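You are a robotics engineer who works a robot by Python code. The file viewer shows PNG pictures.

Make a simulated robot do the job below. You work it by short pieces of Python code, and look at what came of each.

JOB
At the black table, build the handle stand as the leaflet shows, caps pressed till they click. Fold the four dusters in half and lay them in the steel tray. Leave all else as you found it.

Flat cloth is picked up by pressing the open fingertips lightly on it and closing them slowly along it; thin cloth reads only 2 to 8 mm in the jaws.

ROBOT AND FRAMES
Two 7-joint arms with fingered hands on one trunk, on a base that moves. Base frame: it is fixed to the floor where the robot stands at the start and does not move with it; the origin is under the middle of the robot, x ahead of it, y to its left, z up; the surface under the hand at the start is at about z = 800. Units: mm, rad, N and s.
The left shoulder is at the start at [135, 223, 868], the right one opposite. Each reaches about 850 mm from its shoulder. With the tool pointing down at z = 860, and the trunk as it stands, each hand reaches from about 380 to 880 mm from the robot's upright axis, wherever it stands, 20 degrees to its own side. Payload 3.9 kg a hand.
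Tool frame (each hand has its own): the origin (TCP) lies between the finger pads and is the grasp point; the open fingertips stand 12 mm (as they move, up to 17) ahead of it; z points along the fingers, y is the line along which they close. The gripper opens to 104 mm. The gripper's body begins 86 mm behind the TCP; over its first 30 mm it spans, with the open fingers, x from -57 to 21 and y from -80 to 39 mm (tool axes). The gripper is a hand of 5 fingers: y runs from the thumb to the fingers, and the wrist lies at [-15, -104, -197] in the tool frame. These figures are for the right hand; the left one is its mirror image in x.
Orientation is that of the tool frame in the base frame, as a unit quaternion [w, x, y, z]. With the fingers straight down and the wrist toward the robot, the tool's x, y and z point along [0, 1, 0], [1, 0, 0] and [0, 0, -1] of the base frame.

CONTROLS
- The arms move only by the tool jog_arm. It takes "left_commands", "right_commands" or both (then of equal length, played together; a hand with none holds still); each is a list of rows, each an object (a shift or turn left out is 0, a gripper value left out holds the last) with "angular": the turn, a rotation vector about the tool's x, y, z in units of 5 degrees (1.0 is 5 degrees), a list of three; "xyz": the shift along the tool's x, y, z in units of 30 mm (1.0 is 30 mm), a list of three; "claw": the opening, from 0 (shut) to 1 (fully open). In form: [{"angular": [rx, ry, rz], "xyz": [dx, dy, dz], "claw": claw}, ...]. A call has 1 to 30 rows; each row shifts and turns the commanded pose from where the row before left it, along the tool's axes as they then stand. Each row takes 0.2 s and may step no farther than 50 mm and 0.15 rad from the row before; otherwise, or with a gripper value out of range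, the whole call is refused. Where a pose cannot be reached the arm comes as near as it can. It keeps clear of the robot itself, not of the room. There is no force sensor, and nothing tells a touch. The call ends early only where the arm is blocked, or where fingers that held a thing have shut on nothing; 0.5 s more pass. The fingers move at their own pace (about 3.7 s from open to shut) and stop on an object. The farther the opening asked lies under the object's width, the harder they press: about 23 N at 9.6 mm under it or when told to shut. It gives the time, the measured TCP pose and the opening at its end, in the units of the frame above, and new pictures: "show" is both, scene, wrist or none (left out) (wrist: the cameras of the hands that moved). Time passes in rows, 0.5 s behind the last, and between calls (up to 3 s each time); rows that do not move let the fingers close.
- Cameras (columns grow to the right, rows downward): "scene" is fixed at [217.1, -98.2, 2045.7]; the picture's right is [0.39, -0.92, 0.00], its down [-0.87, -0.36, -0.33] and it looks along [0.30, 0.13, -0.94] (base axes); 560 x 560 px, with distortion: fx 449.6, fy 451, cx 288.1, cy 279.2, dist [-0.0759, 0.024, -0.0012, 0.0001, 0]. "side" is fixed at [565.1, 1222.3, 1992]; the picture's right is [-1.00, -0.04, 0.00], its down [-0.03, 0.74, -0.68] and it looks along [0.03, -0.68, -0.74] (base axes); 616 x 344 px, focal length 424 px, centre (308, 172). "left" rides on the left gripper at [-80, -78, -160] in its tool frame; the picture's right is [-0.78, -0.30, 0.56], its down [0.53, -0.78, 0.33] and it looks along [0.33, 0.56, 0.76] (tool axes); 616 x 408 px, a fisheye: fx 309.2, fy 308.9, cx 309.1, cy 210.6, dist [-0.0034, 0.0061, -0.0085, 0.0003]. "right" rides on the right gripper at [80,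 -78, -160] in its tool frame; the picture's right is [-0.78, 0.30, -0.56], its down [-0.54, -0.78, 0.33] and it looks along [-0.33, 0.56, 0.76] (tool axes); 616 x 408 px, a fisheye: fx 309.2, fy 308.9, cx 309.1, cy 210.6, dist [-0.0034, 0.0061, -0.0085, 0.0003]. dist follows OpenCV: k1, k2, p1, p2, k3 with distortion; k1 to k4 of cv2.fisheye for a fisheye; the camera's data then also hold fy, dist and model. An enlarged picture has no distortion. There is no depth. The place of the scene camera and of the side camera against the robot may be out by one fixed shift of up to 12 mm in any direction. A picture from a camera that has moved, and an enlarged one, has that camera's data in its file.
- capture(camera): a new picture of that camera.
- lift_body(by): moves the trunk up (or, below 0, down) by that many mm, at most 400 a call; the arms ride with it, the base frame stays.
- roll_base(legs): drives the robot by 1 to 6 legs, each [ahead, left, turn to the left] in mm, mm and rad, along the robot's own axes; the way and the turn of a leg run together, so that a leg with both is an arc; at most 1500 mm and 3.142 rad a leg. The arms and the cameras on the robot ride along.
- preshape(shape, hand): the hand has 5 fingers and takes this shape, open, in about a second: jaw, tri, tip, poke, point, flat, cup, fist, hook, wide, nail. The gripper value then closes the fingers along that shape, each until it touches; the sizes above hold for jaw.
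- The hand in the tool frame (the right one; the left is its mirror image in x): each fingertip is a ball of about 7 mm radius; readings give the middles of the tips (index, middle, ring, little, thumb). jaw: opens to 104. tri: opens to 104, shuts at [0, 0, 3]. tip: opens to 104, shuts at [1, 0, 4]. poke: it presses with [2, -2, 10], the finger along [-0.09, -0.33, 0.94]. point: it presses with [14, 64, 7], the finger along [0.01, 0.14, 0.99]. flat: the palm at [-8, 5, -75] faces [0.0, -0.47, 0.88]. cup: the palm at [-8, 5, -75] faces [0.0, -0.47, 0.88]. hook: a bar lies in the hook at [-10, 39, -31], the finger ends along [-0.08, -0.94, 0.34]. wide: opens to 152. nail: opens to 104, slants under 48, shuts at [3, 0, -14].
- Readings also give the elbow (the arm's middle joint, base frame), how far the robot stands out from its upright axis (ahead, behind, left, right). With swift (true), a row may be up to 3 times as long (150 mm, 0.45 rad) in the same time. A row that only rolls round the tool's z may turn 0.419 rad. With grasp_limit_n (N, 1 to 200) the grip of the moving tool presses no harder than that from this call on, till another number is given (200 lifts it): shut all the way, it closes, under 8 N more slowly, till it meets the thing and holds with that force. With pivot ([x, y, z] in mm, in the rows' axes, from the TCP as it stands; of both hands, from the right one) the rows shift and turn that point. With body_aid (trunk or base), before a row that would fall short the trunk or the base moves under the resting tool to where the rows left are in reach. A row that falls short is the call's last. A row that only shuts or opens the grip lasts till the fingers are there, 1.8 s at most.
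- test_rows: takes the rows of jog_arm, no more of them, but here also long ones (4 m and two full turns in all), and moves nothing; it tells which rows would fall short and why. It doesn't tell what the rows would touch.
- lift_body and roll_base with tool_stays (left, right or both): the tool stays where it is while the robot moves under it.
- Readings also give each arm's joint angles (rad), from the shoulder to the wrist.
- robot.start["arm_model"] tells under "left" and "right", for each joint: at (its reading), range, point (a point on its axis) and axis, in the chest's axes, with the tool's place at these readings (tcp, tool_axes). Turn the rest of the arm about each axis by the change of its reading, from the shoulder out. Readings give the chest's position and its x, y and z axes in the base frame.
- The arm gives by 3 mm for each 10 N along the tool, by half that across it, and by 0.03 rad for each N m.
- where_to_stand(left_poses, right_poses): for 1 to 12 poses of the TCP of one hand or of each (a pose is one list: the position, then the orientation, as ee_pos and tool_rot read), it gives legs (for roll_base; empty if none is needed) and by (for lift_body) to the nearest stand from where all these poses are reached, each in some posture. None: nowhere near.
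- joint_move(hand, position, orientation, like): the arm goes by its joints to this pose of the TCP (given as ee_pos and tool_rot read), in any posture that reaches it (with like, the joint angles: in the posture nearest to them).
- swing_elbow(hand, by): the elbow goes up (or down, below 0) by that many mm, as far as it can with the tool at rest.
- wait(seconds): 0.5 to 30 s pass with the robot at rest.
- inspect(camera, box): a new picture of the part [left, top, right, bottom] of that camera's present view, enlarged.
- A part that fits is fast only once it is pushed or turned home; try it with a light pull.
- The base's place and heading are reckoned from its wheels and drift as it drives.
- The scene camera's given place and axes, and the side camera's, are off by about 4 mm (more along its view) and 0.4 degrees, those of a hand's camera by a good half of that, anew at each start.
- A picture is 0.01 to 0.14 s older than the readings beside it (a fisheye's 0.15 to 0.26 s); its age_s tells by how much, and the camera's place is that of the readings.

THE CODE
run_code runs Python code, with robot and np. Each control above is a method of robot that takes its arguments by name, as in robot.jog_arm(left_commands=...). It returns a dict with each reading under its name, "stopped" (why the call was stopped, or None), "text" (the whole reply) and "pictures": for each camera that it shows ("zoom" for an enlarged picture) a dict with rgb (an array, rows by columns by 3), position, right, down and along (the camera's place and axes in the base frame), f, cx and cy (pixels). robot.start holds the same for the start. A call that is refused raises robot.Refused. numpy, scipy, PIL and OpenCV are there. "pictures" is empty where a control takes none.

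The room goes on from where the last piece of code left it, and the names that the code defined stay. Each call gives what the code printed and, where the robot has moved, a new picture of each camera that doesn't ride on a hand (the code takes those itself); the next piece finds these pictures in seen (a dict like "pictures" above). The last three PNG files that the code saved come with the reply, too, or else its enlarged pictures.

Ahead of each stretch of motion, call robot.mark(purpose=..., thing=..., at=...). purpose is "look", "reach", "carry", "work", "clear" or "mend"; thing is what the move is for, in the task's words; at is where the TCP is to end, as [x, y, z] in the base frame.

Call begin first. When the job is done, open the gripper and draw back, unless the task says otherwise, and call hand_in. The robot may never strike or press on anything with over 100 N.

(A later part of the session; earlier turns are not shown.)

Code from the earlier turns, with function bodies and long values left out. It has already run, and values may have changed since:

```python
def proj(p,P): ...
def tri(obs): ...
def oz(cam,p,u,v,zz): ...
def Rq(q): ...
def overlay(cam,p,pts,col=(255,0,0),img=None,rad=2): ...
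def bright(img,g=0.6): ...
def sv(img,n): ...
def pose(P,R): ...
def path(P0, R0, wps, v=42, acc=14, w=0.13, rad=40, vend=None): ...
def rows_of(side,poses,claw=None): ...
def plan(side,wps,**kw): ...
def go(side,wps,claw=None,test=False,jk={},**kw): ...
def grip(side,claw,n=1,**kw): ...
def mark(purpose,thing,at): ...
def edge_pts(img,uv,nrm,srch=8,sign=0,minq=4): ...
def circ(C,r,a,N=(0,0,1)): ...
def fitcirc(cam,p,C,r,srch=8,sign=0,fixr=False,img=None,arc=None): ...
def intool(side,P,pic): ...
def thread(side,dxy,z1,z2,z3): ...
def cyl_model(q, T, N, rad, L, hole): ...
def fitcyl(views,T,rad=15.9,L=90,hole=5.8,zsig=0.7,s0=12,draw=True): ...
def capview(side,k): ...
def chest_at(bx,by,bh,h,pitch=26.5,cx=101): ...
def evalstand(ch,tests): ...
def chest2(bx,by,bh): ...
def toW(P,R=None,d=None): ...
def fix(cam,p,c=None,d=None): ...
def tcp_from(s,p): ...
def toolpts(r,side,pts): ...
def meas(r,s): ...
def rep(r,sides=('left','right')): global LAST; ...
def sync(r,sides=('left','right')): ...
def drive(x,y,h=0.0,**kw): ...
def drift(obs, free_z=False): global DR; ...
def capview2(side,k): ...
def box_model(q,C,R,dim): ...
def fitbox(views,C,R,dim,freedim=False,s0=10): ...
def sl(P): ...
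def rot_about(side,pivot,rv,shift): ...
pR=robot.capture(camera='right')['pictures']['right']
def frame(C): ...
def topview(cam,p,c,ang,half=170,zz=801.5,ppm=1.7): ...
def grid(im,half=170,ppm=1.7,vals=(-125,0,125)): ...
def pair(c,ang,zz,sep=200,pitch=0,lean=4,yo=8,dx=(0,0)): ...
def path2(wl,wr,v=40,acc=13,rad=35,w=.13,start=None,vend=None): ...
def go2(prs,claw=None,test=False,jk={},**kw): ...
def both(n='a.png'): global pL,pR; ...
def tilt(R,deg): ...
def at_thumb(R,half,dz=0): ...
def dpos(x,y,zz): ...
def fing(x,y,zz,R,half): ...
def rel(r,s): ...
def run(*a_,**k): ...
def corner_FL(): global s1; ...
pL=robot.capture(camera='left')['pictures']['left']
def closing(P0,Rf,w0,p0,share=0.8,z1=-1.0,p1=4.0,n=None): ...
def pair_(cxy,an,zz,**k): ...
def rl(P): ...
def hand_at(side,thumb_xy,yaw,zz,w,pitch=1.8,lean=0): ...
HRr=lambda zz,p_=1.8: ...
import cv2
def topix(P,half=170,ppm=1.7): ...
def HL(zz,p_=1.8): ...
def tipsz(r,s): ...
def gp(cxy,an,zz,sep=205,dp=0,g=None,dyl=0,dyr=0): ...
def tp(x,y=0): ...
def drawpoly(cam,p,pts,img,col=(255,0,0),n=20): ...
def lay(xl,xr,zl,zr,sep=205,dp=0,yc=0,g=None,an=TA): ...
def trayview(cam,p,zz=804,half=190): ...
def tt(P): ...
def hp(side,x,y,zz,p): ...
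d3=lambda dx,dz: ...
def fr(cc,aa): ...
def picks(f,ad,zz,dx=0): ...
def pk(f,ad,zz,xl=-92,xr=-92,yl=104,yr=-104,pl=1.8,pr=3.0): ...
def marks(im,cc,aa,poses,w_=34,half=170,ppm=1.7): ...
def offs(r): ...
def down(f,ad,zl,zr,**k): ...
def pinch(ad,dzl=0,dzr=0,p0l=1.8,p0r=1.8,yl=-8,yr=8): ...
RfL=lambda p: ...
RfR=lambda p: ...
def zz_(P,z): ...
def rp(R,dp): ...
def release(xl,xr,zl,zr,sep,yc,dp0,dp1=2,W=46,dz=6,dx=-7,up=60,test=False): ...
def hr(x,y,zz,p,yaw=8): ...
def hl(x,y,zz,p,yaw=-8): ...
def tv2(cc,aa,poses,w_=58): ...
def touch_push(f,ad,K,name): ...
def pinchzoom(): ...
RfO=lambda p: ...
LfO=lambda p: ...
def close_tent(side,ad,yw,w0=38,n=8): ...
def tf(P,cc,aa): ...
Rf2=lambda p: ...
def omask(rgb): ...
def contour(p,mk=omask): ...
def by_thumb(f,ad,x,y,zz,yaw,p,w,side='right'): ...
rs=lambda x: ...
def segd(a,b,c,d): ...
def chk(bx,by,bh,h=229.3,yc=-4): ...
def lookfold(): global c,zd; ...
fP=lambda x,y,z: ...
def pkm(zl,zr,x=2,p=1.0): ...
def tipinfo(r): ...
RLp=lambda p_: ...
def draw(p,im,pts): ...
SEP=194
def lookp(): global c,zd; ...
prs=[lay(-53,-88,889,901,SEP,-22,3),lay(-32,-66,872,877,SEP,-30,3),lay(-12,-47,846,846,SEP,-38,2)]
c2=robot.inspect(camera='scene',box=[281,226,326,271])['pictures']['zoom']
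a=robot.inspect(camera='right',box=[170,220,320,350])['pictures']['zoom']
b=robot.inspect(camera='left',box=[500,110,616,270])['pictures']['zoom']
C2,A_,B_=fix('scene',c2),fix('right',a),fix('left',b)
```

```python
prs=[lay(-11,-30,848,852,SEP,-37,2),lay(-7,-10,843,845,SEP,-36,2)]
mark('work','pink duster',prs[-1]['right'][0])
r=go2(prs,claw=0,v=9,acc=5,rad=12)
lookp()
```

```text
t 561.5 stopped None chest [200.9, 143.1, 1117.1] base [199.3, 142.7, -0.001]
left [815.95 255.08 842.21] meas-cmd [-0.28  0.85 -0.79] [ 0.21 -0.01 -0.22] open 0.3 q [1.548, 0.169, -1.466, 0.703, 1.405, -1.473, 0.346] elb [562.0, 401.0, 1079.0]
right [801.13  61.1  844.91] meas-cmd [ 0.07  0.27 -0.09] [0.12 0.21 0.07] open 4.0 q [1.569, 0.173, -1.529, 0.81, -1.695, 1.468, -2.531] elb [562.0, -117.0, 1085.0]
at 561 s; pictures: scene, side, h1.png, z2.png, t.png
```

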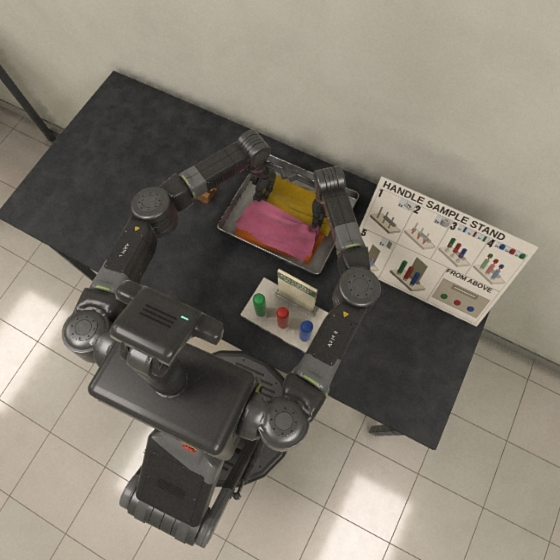

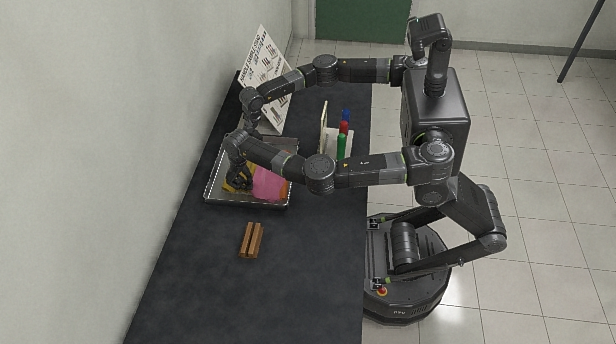

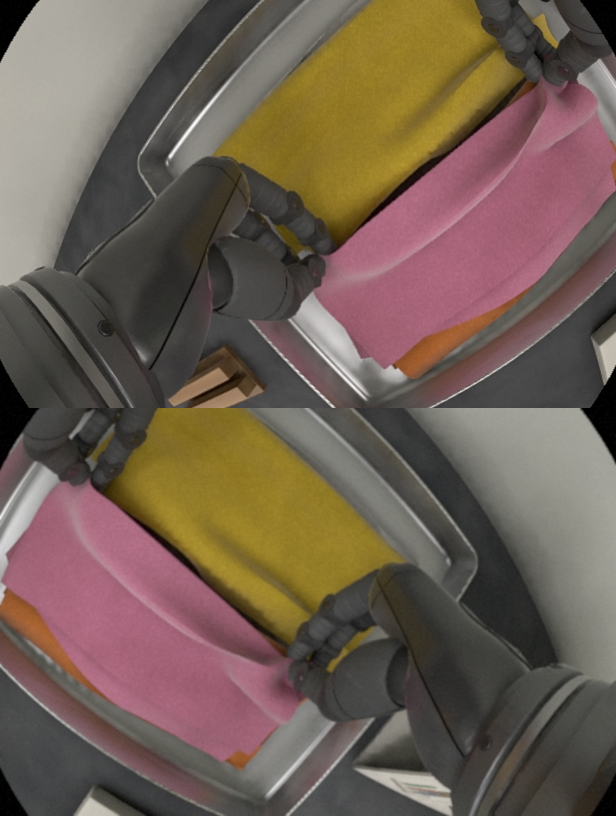

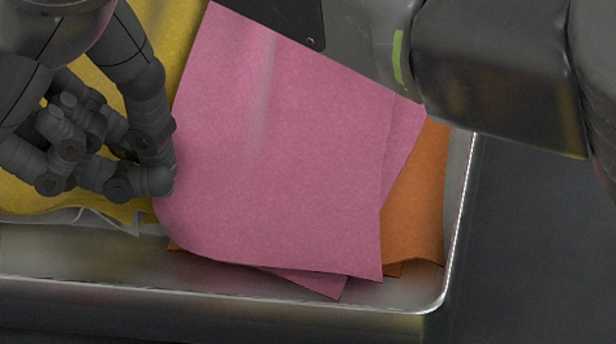

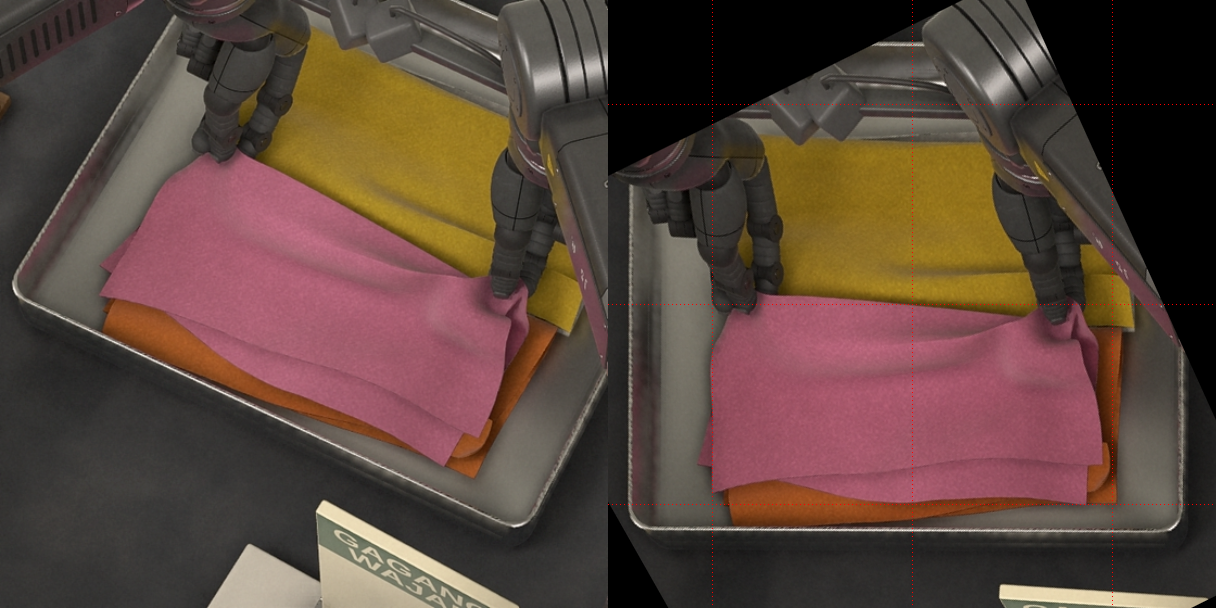

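```python
mark('clear','pink duster',lay(-10,-12,900,900,SEP+24,-24,2)['right'][0])
P=[lay(-7+0.5*i,-10+0.5*i,843+1.6*i,845+1.6*i,SEP+1.0*i,-36,2) for i in range(1,6)]
cl=[5,10,15,20,25]
r=run(L=[p['left'] for p in P],R=[p['right'] for p in P],cl=cl,cr=[8,12,16,20,25])
lookp()
```

```text
t 562.8 stopped None chest [200.9, 143.0, 1117.1] base [199.3, 142.7, -0.001]
left [819.15 258.07 849.71] meas-cmd [ 0.27  1.51 -1.29] [ 0.21 -0.01 -0.22] open 22.8 q [1.56, 0.162, -1.459, 0.677, 1.407, -1.484, 0.326] elb [562.0, 399.0, 1083.0]
right [803.52  58.3  853.21] meas-cmd [0.13 0.12 0.21] [0.12 0.21 0.07] open 22.8 q [1.581, 0.173, -1.524, 0.798, -1.688, 1.48, -2.543] elb [562.0, -117.0, 1089.0]
at 563 s; pictures: scene, side, h1.png, z2.png, t.png
```

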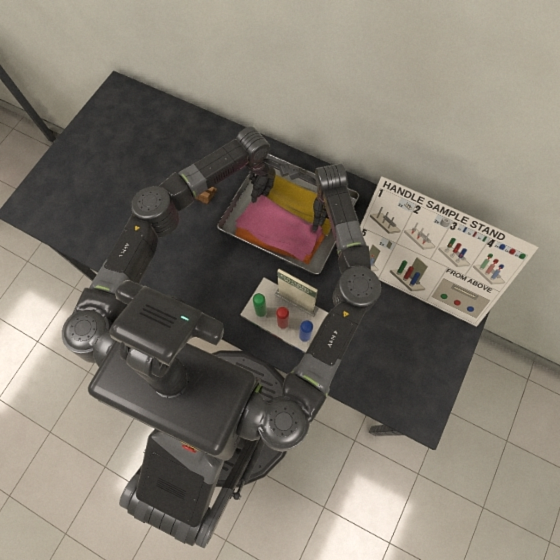

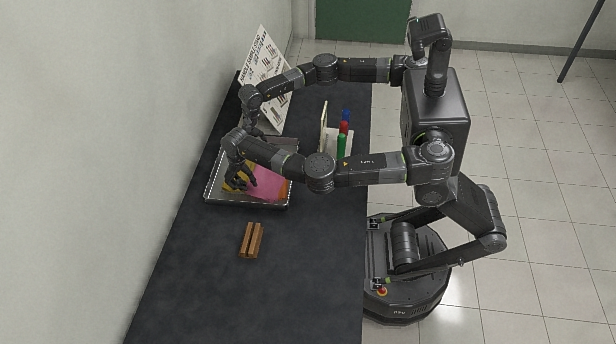

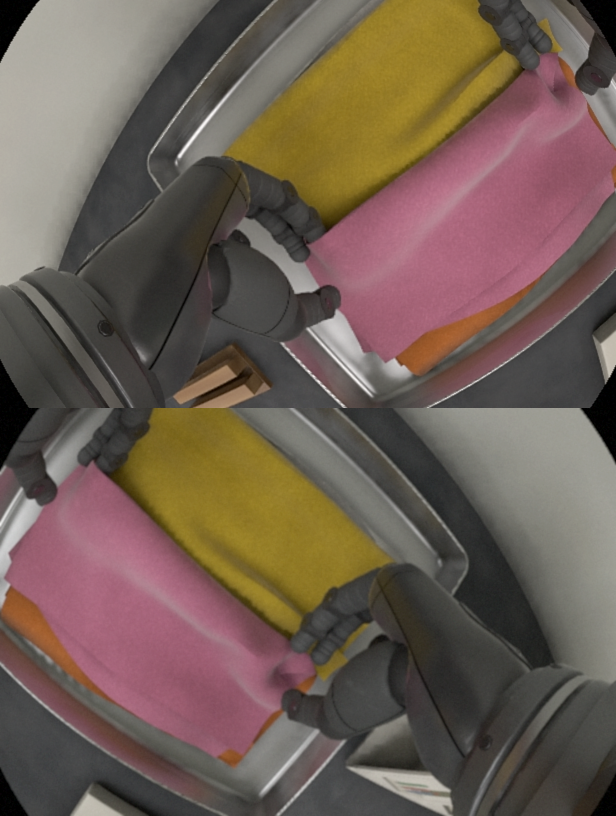

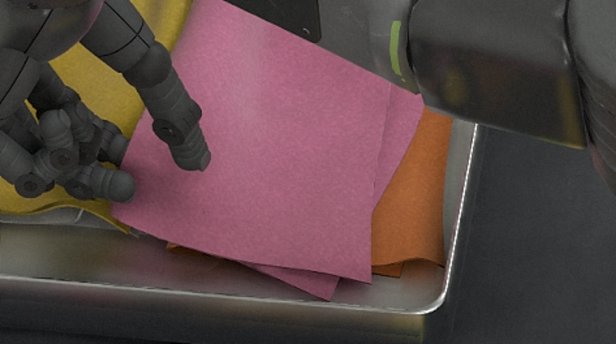

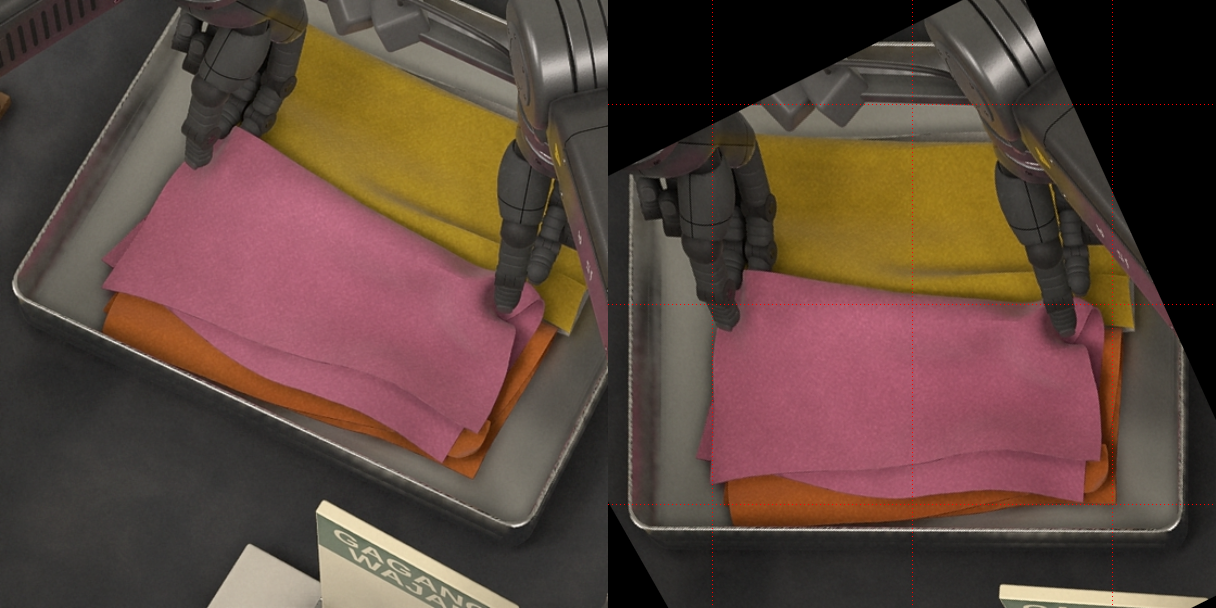

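```python
prs=[lay(6,0,853,857,SEP+34,-34,3),lay(4,-2,900,902,SEP+44,-24,3),lay(-70,-76,1100,1100,SEP+60,0,14)]
go2(prs,claw=60,test=True,v=36,acc=9,rad=12)
mark('clear','pink duster',prs[-1]['right'][0])
Lp,Rp=path2([p['left'] for p in prs],[p['right'] for p in prs],v=36,acc=9,rad=12)
cl=[25,25,25,28]+[min(104,28+7*i) for i in range(1,len(Lp)-3)]
r=run(L=Lp,R=Rp,cl=cl,cr=cl)
lookp(); sv(np.hstack([trayview('left',pL,815),trayview('right',pR,815)]),'t.png')
```

```text
every row is in reach
left fingertips at the last pose, as now bent (base frame): [[771.0, 289.0, 1096.0], [774.0, 307.0, 1096.0], [749.0, 328.0, 1154.0], [749.0, 339.0, 1161.0], [734.0, 305.0, 1095.0]]
right fingertips at the last pose, as now bent (base frame): [[752.0, 57.0, 1097.0], [753.0, 39.0, 1097.0], [723.0, 22.0, 1155.0], [722.0, 11.0, 1162.0], [713.0, 47.0, 1096.0]] rows 11
t 565.5 stopped None chest [199.4, 143.4, 1117.2] base [199.3, 142.7, -0.001]
left [ 756.22  302.08 1099.91] meas-cmd [ 0.24  1.99 -0.09] [ 0.06  0.31 -0.04] open 78.9 q [1.892, 0.73, -1.314, 1.71, 1.299, -1.47, 0.794] elb [487.0, 570.0, 1178.0]
right [ 734.4    47.81 1100.11] meas-cmd [0.35 0.78 0.11] [-0.19 -0.08 -0.2 ] open 78.9 q [1.977, 0.569, -1.407, 1.761, -1.892, 1.569, -1.998] elb [508.0, -240.0, 1206.0]
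at 566 s; pictures: scene, side, h1.png, z2.png, t.png
```

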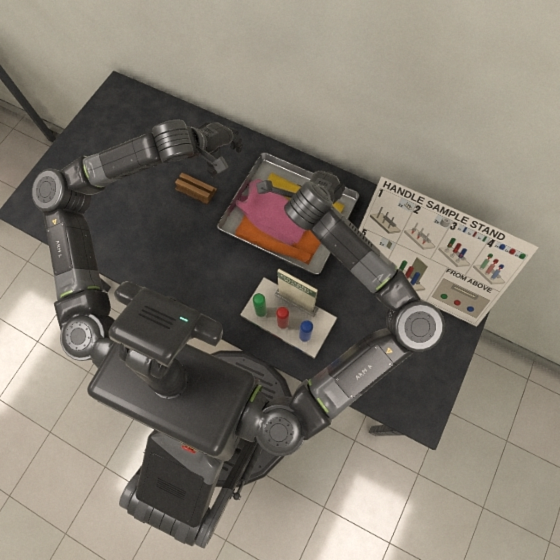

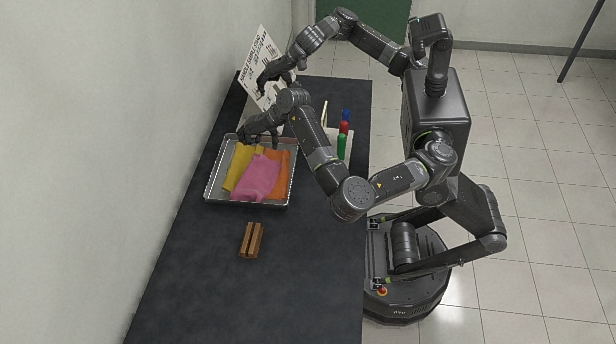

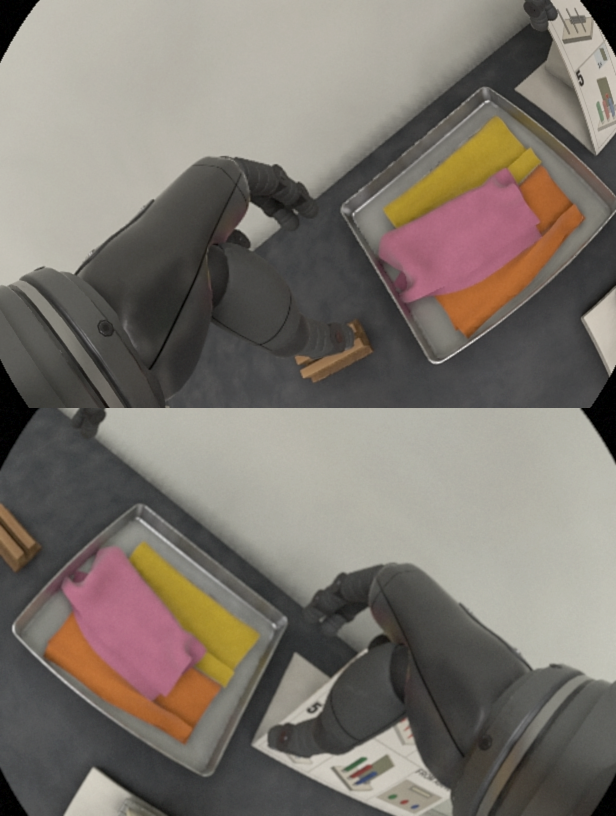

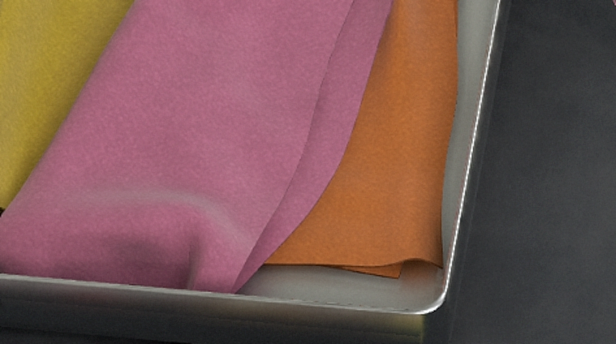

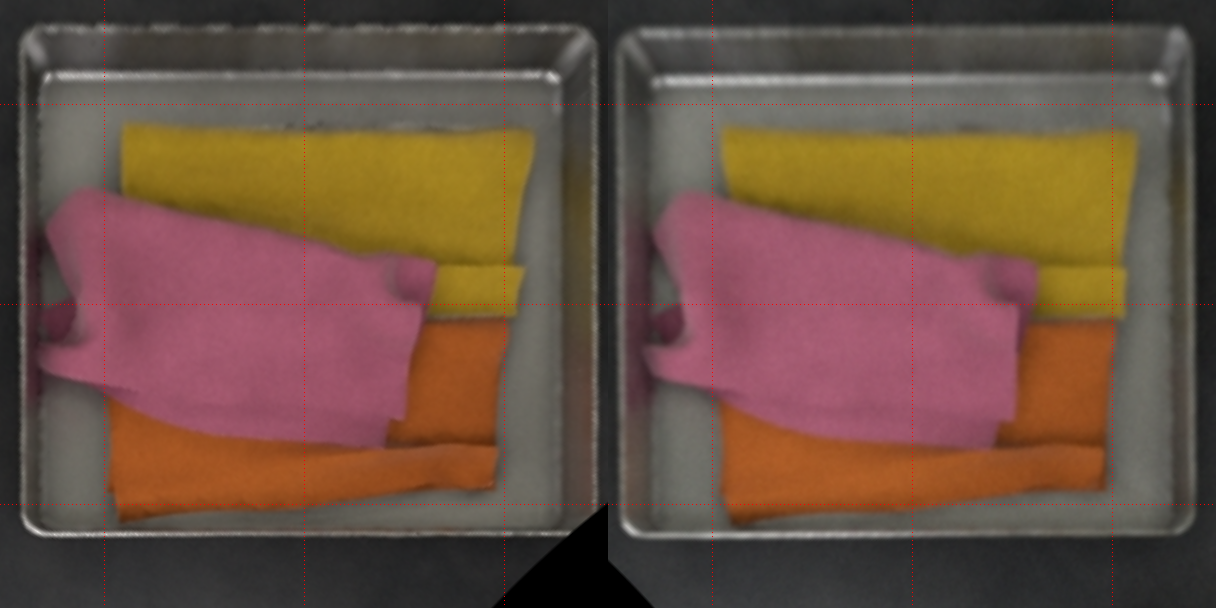

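```python
c=robot.inspect(camera='scene',box=[225,170,305,250])['pictures']['zoom']
b=robot.inspect(camera='left',box=[360,210,460,320])['pictures']['zoom']
a=robot.inspect(camera='right',box=[45,125,155,235])['pictures']['zoom']
b2=robot.inspect(camera='left',box=[470,150,590,260])['pictures']['zoom']
zd=robot.inspect(camera='side',box=[218,150,298,208])['pictures']['zoom']
sv(np.vstack([np.hstack([rs(c),rs(b)]),np.hstack([rs(a),rs(b2)])]),'z1.png'); sv(bright(zd['rgb'],.9),'z2.png')
```

```text
at 566 s; pictures: z1.png, z2.png
```

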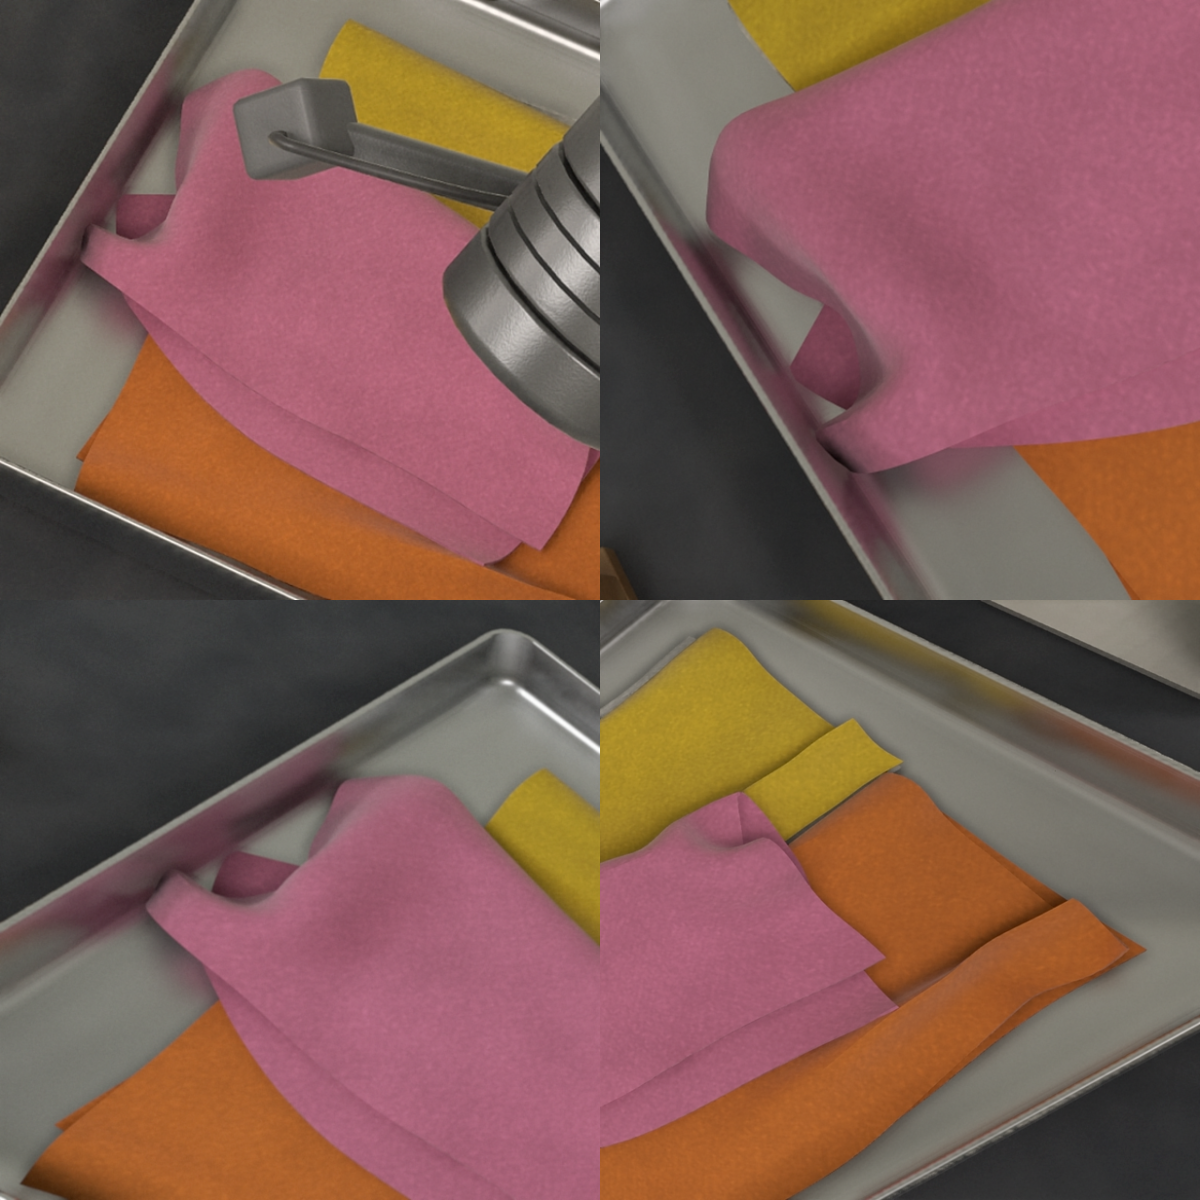

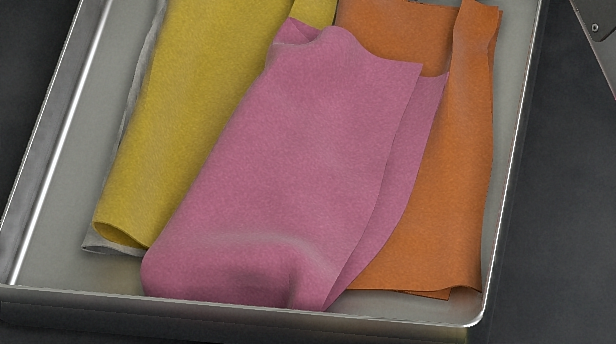

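```python
a=robot.inspect(camera='right',box=[155,210,235,290])['pictures']['zoom']
b=robot.inspect(camera='left',box=[475,150,555,230])['pictures']['zoom']
zd=robot.inspect(camera='side',box=[245,143,277,163])['pictures']['zoom']
sv(np.hstack([bright(a['rgb'],.9),bright(b['rgb'],.9)]),'z1.png'); sv(bright(zd['rgb'],.9),'z2.png')
```

```text
at 566 s; pictures: z1.png, z2.png
```

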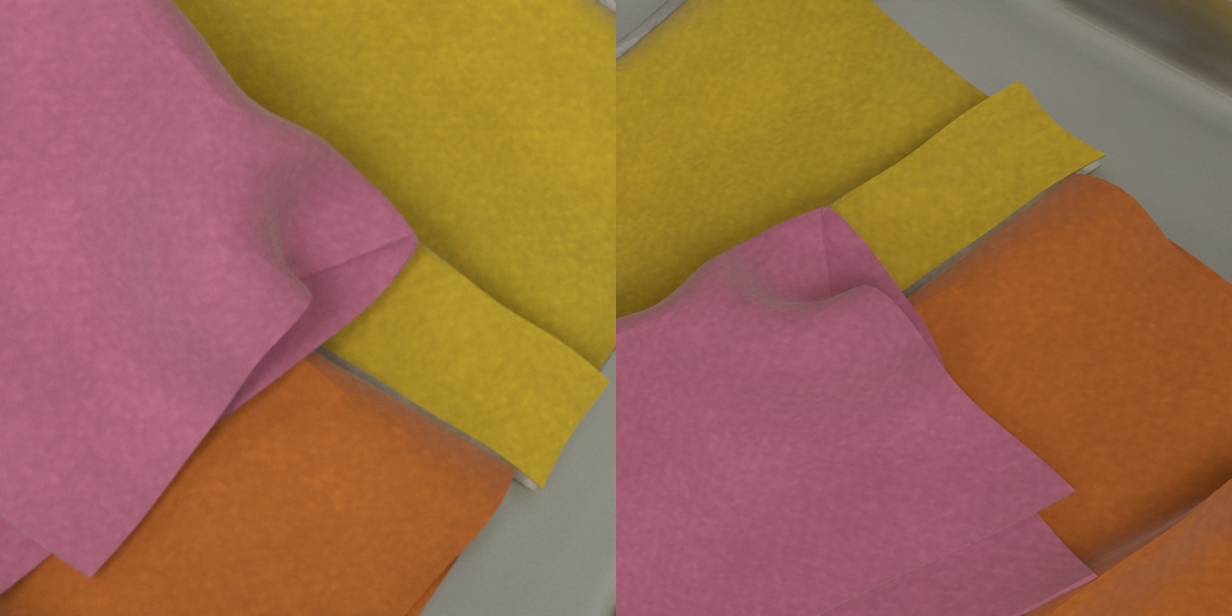

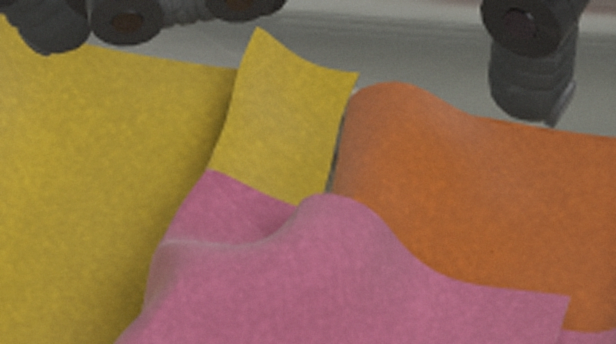

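```python
A_,B_,D_=fix('right',a),fix('left',b),fix('side',zd)
for n,ob in dict(foldend=[(A_,416,240),(B_,826-616,207),(D_,209,169)],bulge=[(A_,311,297),(B_,868-616,286),(D_,330,195)],topc=[(A_,92,577),(B_,1074-616,490),(D_,570,296)],ypleat=[(A_,607,381),(B_,1018-616,83),(D_,257,27)],ycorner=[(A_,541,487),(B_,1104-616,154),(D_,358,73)],hump=[(A_,300,130),(B_,715-616,258),(D_,166,243)]).items():
    X,e=tri(ob); X2,e2=tri(ob[:2]); print(n,tt(X),e,tt(X2),e2)
for n,(u,v) in dict(FL=(437,363),BL=(341,211),BR=(486,88)).items(): print('L',n,tt(oz('left',pL,u,v,838)))
for n,(u,v) in dict(FL=(13,220),BL=(141,97),BR=(287,213),FR=(209,368)).items(): print('R',n,tt(oz('right',pR,u,v,838)))
```

```text
foldend [ 12.2 -75.4 838.8] [1.67 1.94 2.52] [ 17.8 -77.7 829.1] [0.08 0.08]
bulge [-16.7 -63.2 846.8] [3.65 3.44 6.14] [ -8.7 -66.  834.2] [0.22 0.22]
topc [-74.8 -64.  815.2] [1.97 2.36 3.57] [-70.9 -65.7 805.2] [0.03 0.03]
ypleat [  11.  -128.8  835.3] [2.01 2.05 2.68] [  17.5 -133.1  823.4] [0.17 0.17]
ycorner [ -11.8 -132.1  818.8] [1.94 2.19 3.19] [  -6.3 -135.8  808.1] [0. 0.]
hump [ 15.1 -43.2 846.8] [0.7  1.98 2.42] [ 14.1 -42.8 851.9] [0.6 0.6]
L FL [-143.9  163.3  838. ]
L BL [146.  170.5 838. ]
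L BR [ 147.  -164.7  838. ]
R FL [-142.3  165.4  838. ]
R BL [148.  164.9 838. ]
R BR [ 149.1 -165.5  838. ]
R FR [-141.5 -166.9  838. ]
at 566 s; pictures: none, as the robot has not moved
```

```python
mark('mend','pink duster',hr(14,-48,846,2,-6)[0])
r=go('right',[hr(16,-52,960,2,-2),hr(18,-48,886,2,-6)],claw=28,v=40,acc=12,rad=30)
both('h1.png')
a=robot.inspect(camera='right',box=[205,205,345,345])['pictures']['zoom']
b=robot.inspect(camera='left',box=[455,125,555,225])['pictures']['zoom']
zd=robot.inspect(camera='side',box=[238,138,278,168])['pictures']['zoom']
sv(np.hstack([bright(a['rgb'],.9),bright(b['rgb'],.9)]),'z1.png'); sv(bright(zd['rgb'],.9),'z2.png')
print([tt(t) for t in tipsz(r,'right')])
```

```text
t 568.4 stopped None chest [199.9, 144.0, 1117.2] base [199.3, 142.7, -0.001]
right [832.9  106.85 886.61] meas-cmd [0.95 0.88 0.61] [-0.   -0.11 -0.15] open 27.4 q [1.639, 0.269, -1.641, 1.356, -2.246, 1.309, -1.766] elb [558.0, -148.0, 1105.0]
[array([ 40.3, -40. , 883.2]), array([ 38.8, -59.1, 882.8]), array([ -2.2, -44.4, 882.9])]
at 568 s; pictures: scene, side, h1.png, z1.png, z2.png
```

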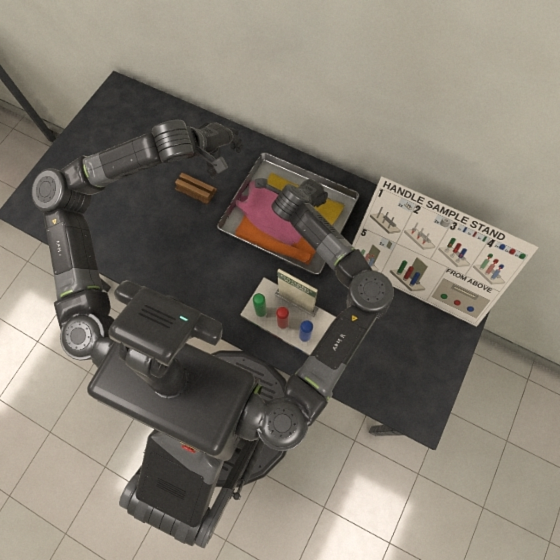

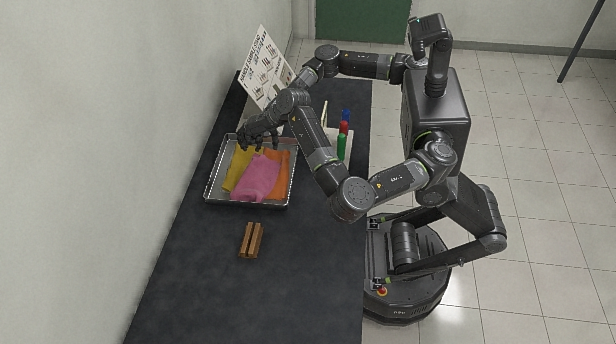

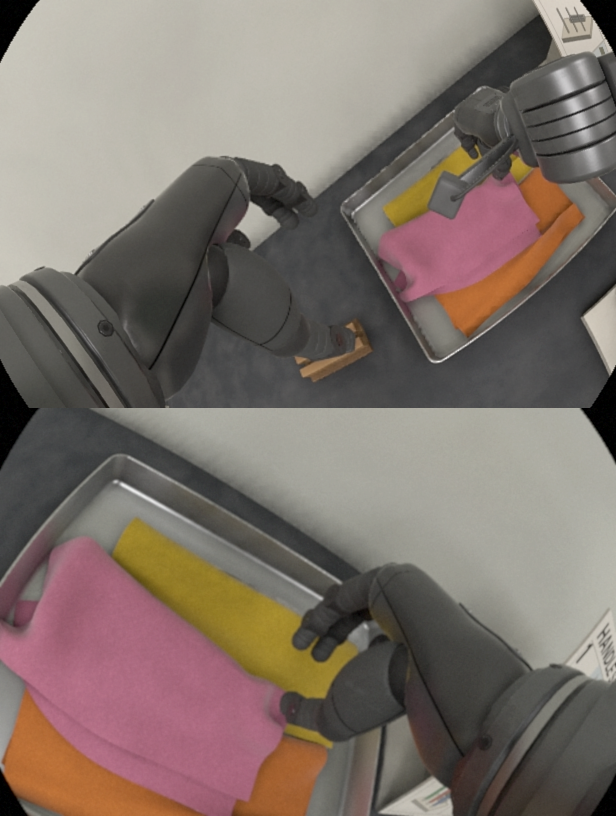

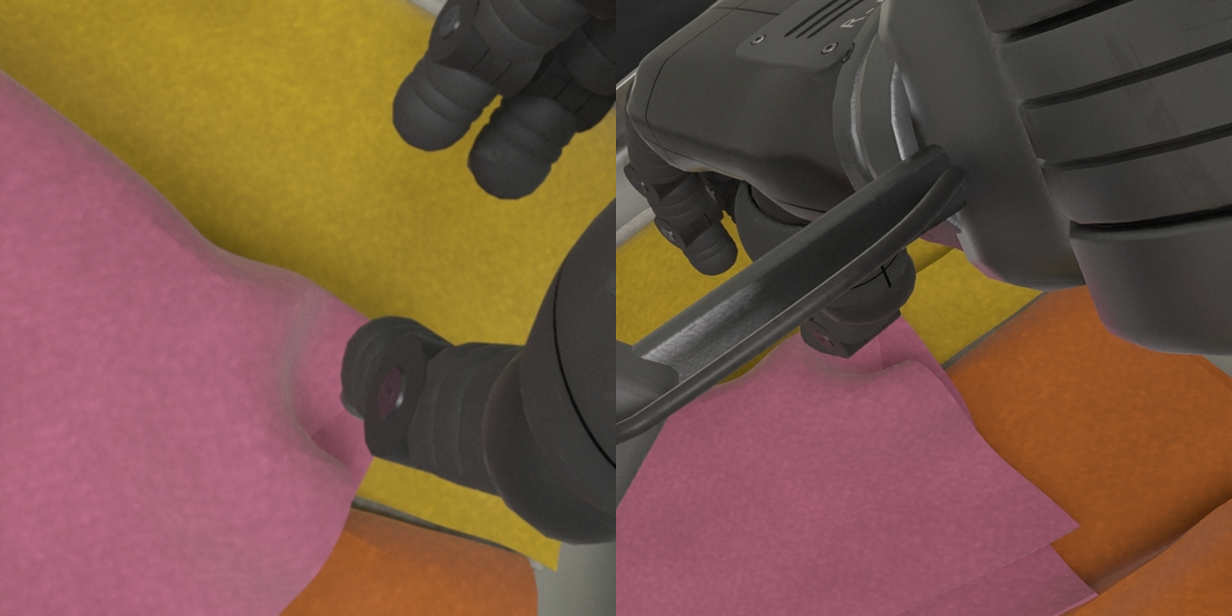

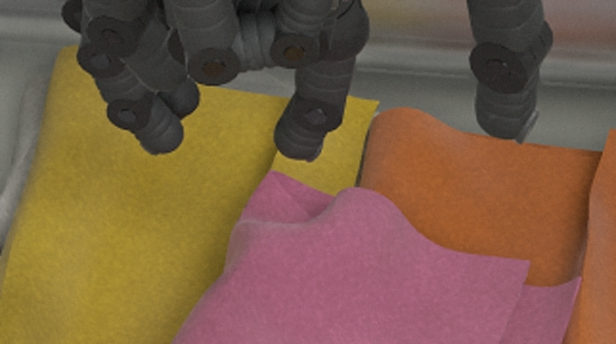

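```python
A3=fix('right',a)
for n,ob in dict(bulge=[(A_,311,297),(B_,868-616,286),(A3,362,482)],ycorner=[(A_,541,487),(B_,1104-616,154),(A3,557,571)],hump=[(A_,300,130),(B_,715-616,258),(A3,305,283)],kink=[(A_,240,92),(B_,660-616,305),(A3,215,245)]).items():
    X,e=tri(ob); print(n,tt(X),e)
im=bright(a['rgb'],.9).copy()
for x_,y_,z_,col in((38,-40,842,(0,255,0)),(37,-58,842,(0,255,0)),(-3,-44,842,(0,0,255)),(17,-58,834,(255,0,0)),(17,-78,834,(255,0,0)),(17,-40,834,(255,0,0))):
    u,v=proj(A3,np.r_[tp(x_,y_),z_]); cv2.circle(im,(int(u),int(v)),5,col,-1)
sv(im,'z1.png')
sv(trayview('right',pR,835),'t.png')
```

```text
bulge [-11.  -65.1 841.4] [0.49 1.46 1.18]
ycorner [  -7.5 -134.7  812.4] [0.42 0.76 0.77]
hump [ 17.3 -43.4 845.7] [1.11 1.21 1.08]
kink [ 21.7 -28.6 833.5] [0.48 1.02 1.1 ]
at 568 s; pictures: z1.png, t.png
```

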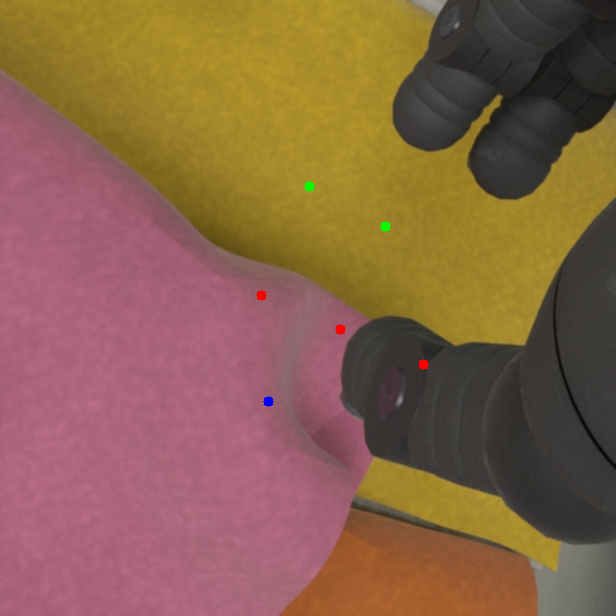

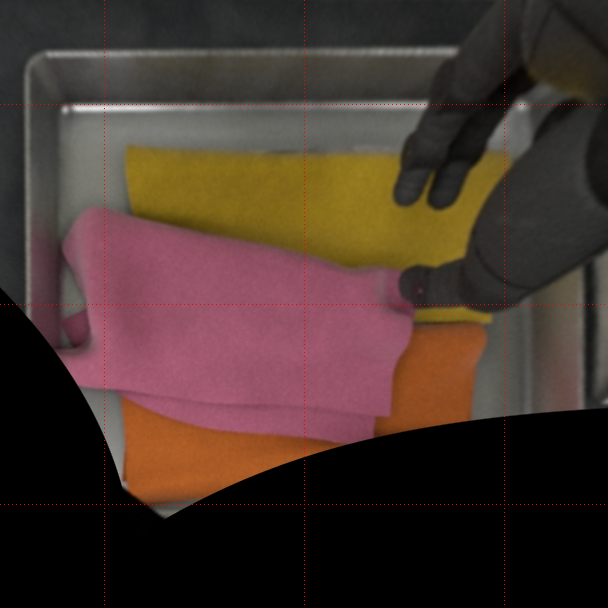

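```python
wp=[hr(17,-44,z_,1,-6) for z_ in (874,860,849,843,840.5)]
wp+=[hr(17-1.0*i,-44,840.5+0.15*i,1,-6) for i in range(1,7)]
cl=[28]*5+[23.5,19,14,9.5,4.5,0]
r=run(R=wp+[wp[-1]]*2,cr=cl+[0,0])
print([tt(t) for t in tipsz(r,'right')],r['right_fingertips'])
def lookr():
    global a,b,zd
    both('h1.png')
    a=robot.inspect(camera='right',box=[215,200,355,340])['pictures']['zoom']
    b=robot.inspect(camera='left',box=[455,125,555,225])['pictures']['zoom']
    zd=robot.inspect(camera='side',box=[238,136,278,166])['pictures']['zoom']
    sv(np.hstack([bright(a['rgb'],.9),bright(b['rgb'],.9)]),'z1.png'); sv(bright(zd['rgb'],.9),'z2.png')
lookr()
```

```text
t 571.5 stopped None chest [199.9, 144.0, 1117.2] base [199.3, 142.7, -0.001]
right [826.11 110.86 842.11] meas-cmd [0.89 0.46 0.71] [-0.15  0.12 -0.15] open 0.0 q [1.574, 0.253, -1.677, 1.337, -2.288, 1.267, -1.728] elb [557.0, -143.0, 1084.0]
[array([ 10.3, -32.9, 840.5]), array([ 12.8, -52.2, 837.2]), array([  7.6, -44.1, 837.9])] [[10.3, -2.7, 1.5], [-8.5, 1.8, 5.0], [-24.8, -6.2, -57.5], [-36.8, -8.3, -62.3], [-1.1, -4.2, 4.1]]
at 572 s; pictures: scene, side, h1.png, z1.png, z2.png
```

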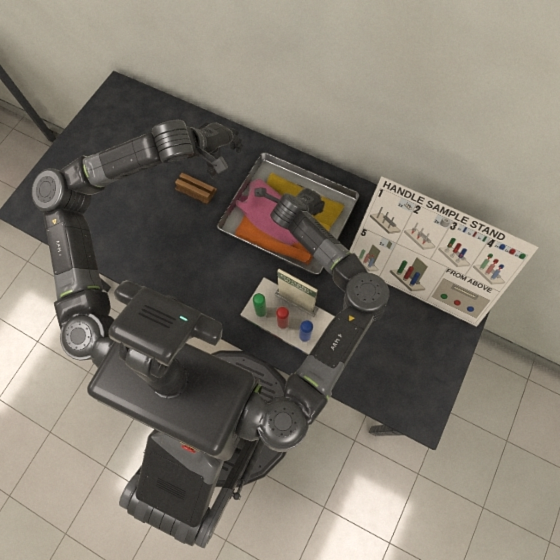

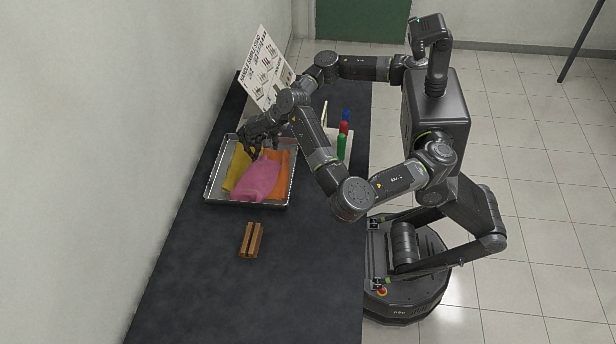

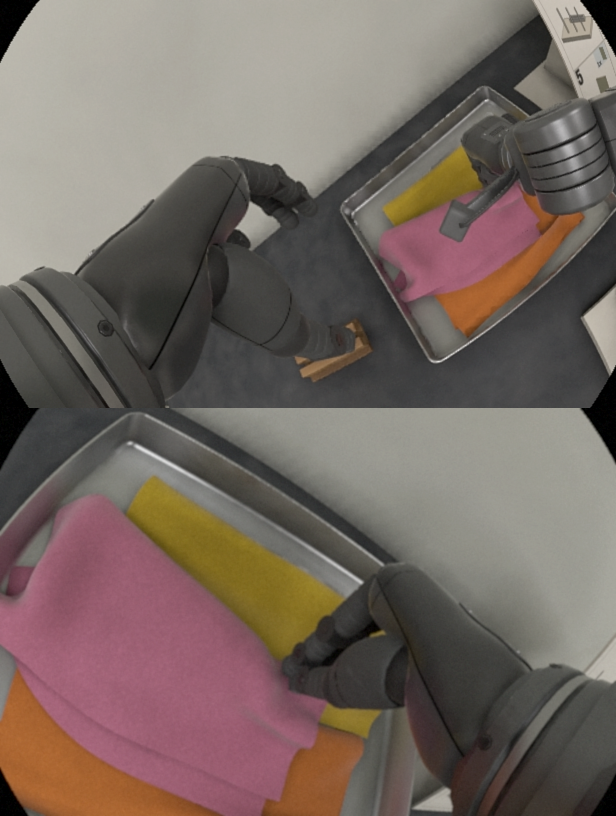

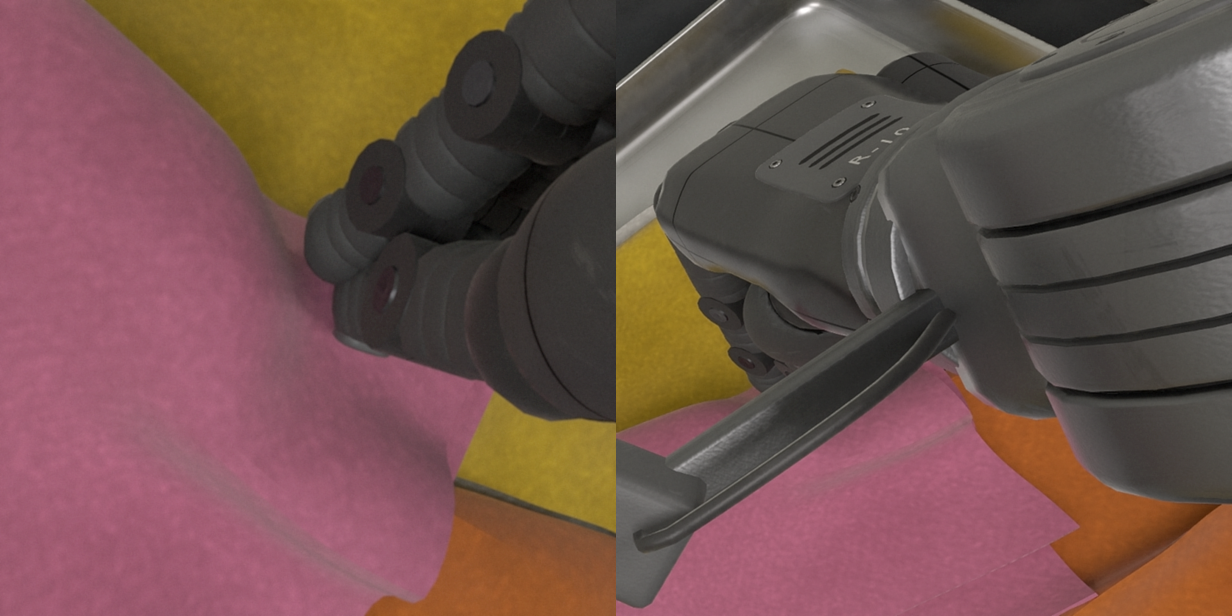

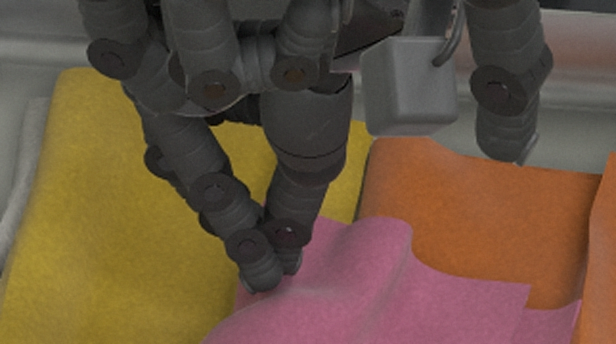

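```python
wp=[hr(x_,y_,z_,1,yw) for x_,y_,z_,yw in ((11,-44,847,-6),(8,-45,857,-5),(0,-47,866,-4),(-9,-49,871,-3),(-14,-50,872,-2))]
r=run(R=wp,cr=[4,10,17,24,30])
if r['stopped']: r=run(R=wp[1:],cr=[10,17,24,30])
lookr()
```

```text
t 573.2 stopped None chest [199.8, 143.8, 1117.2] base [199.3, 142.7, -0.001]
right [801.   105.8  873.11] meas-cmd [ 1.11 -0.18  1.11] [-0.27  0.04 -0.09] open 29.7 q [1.628, 0.332, -1.66, 1.503, -2.255, 1.307, -1.749] elb [553.0, -168.0, 1101.0]
at 573 s; pictures: scene, side, h1.png, z1.png, z2.png
```

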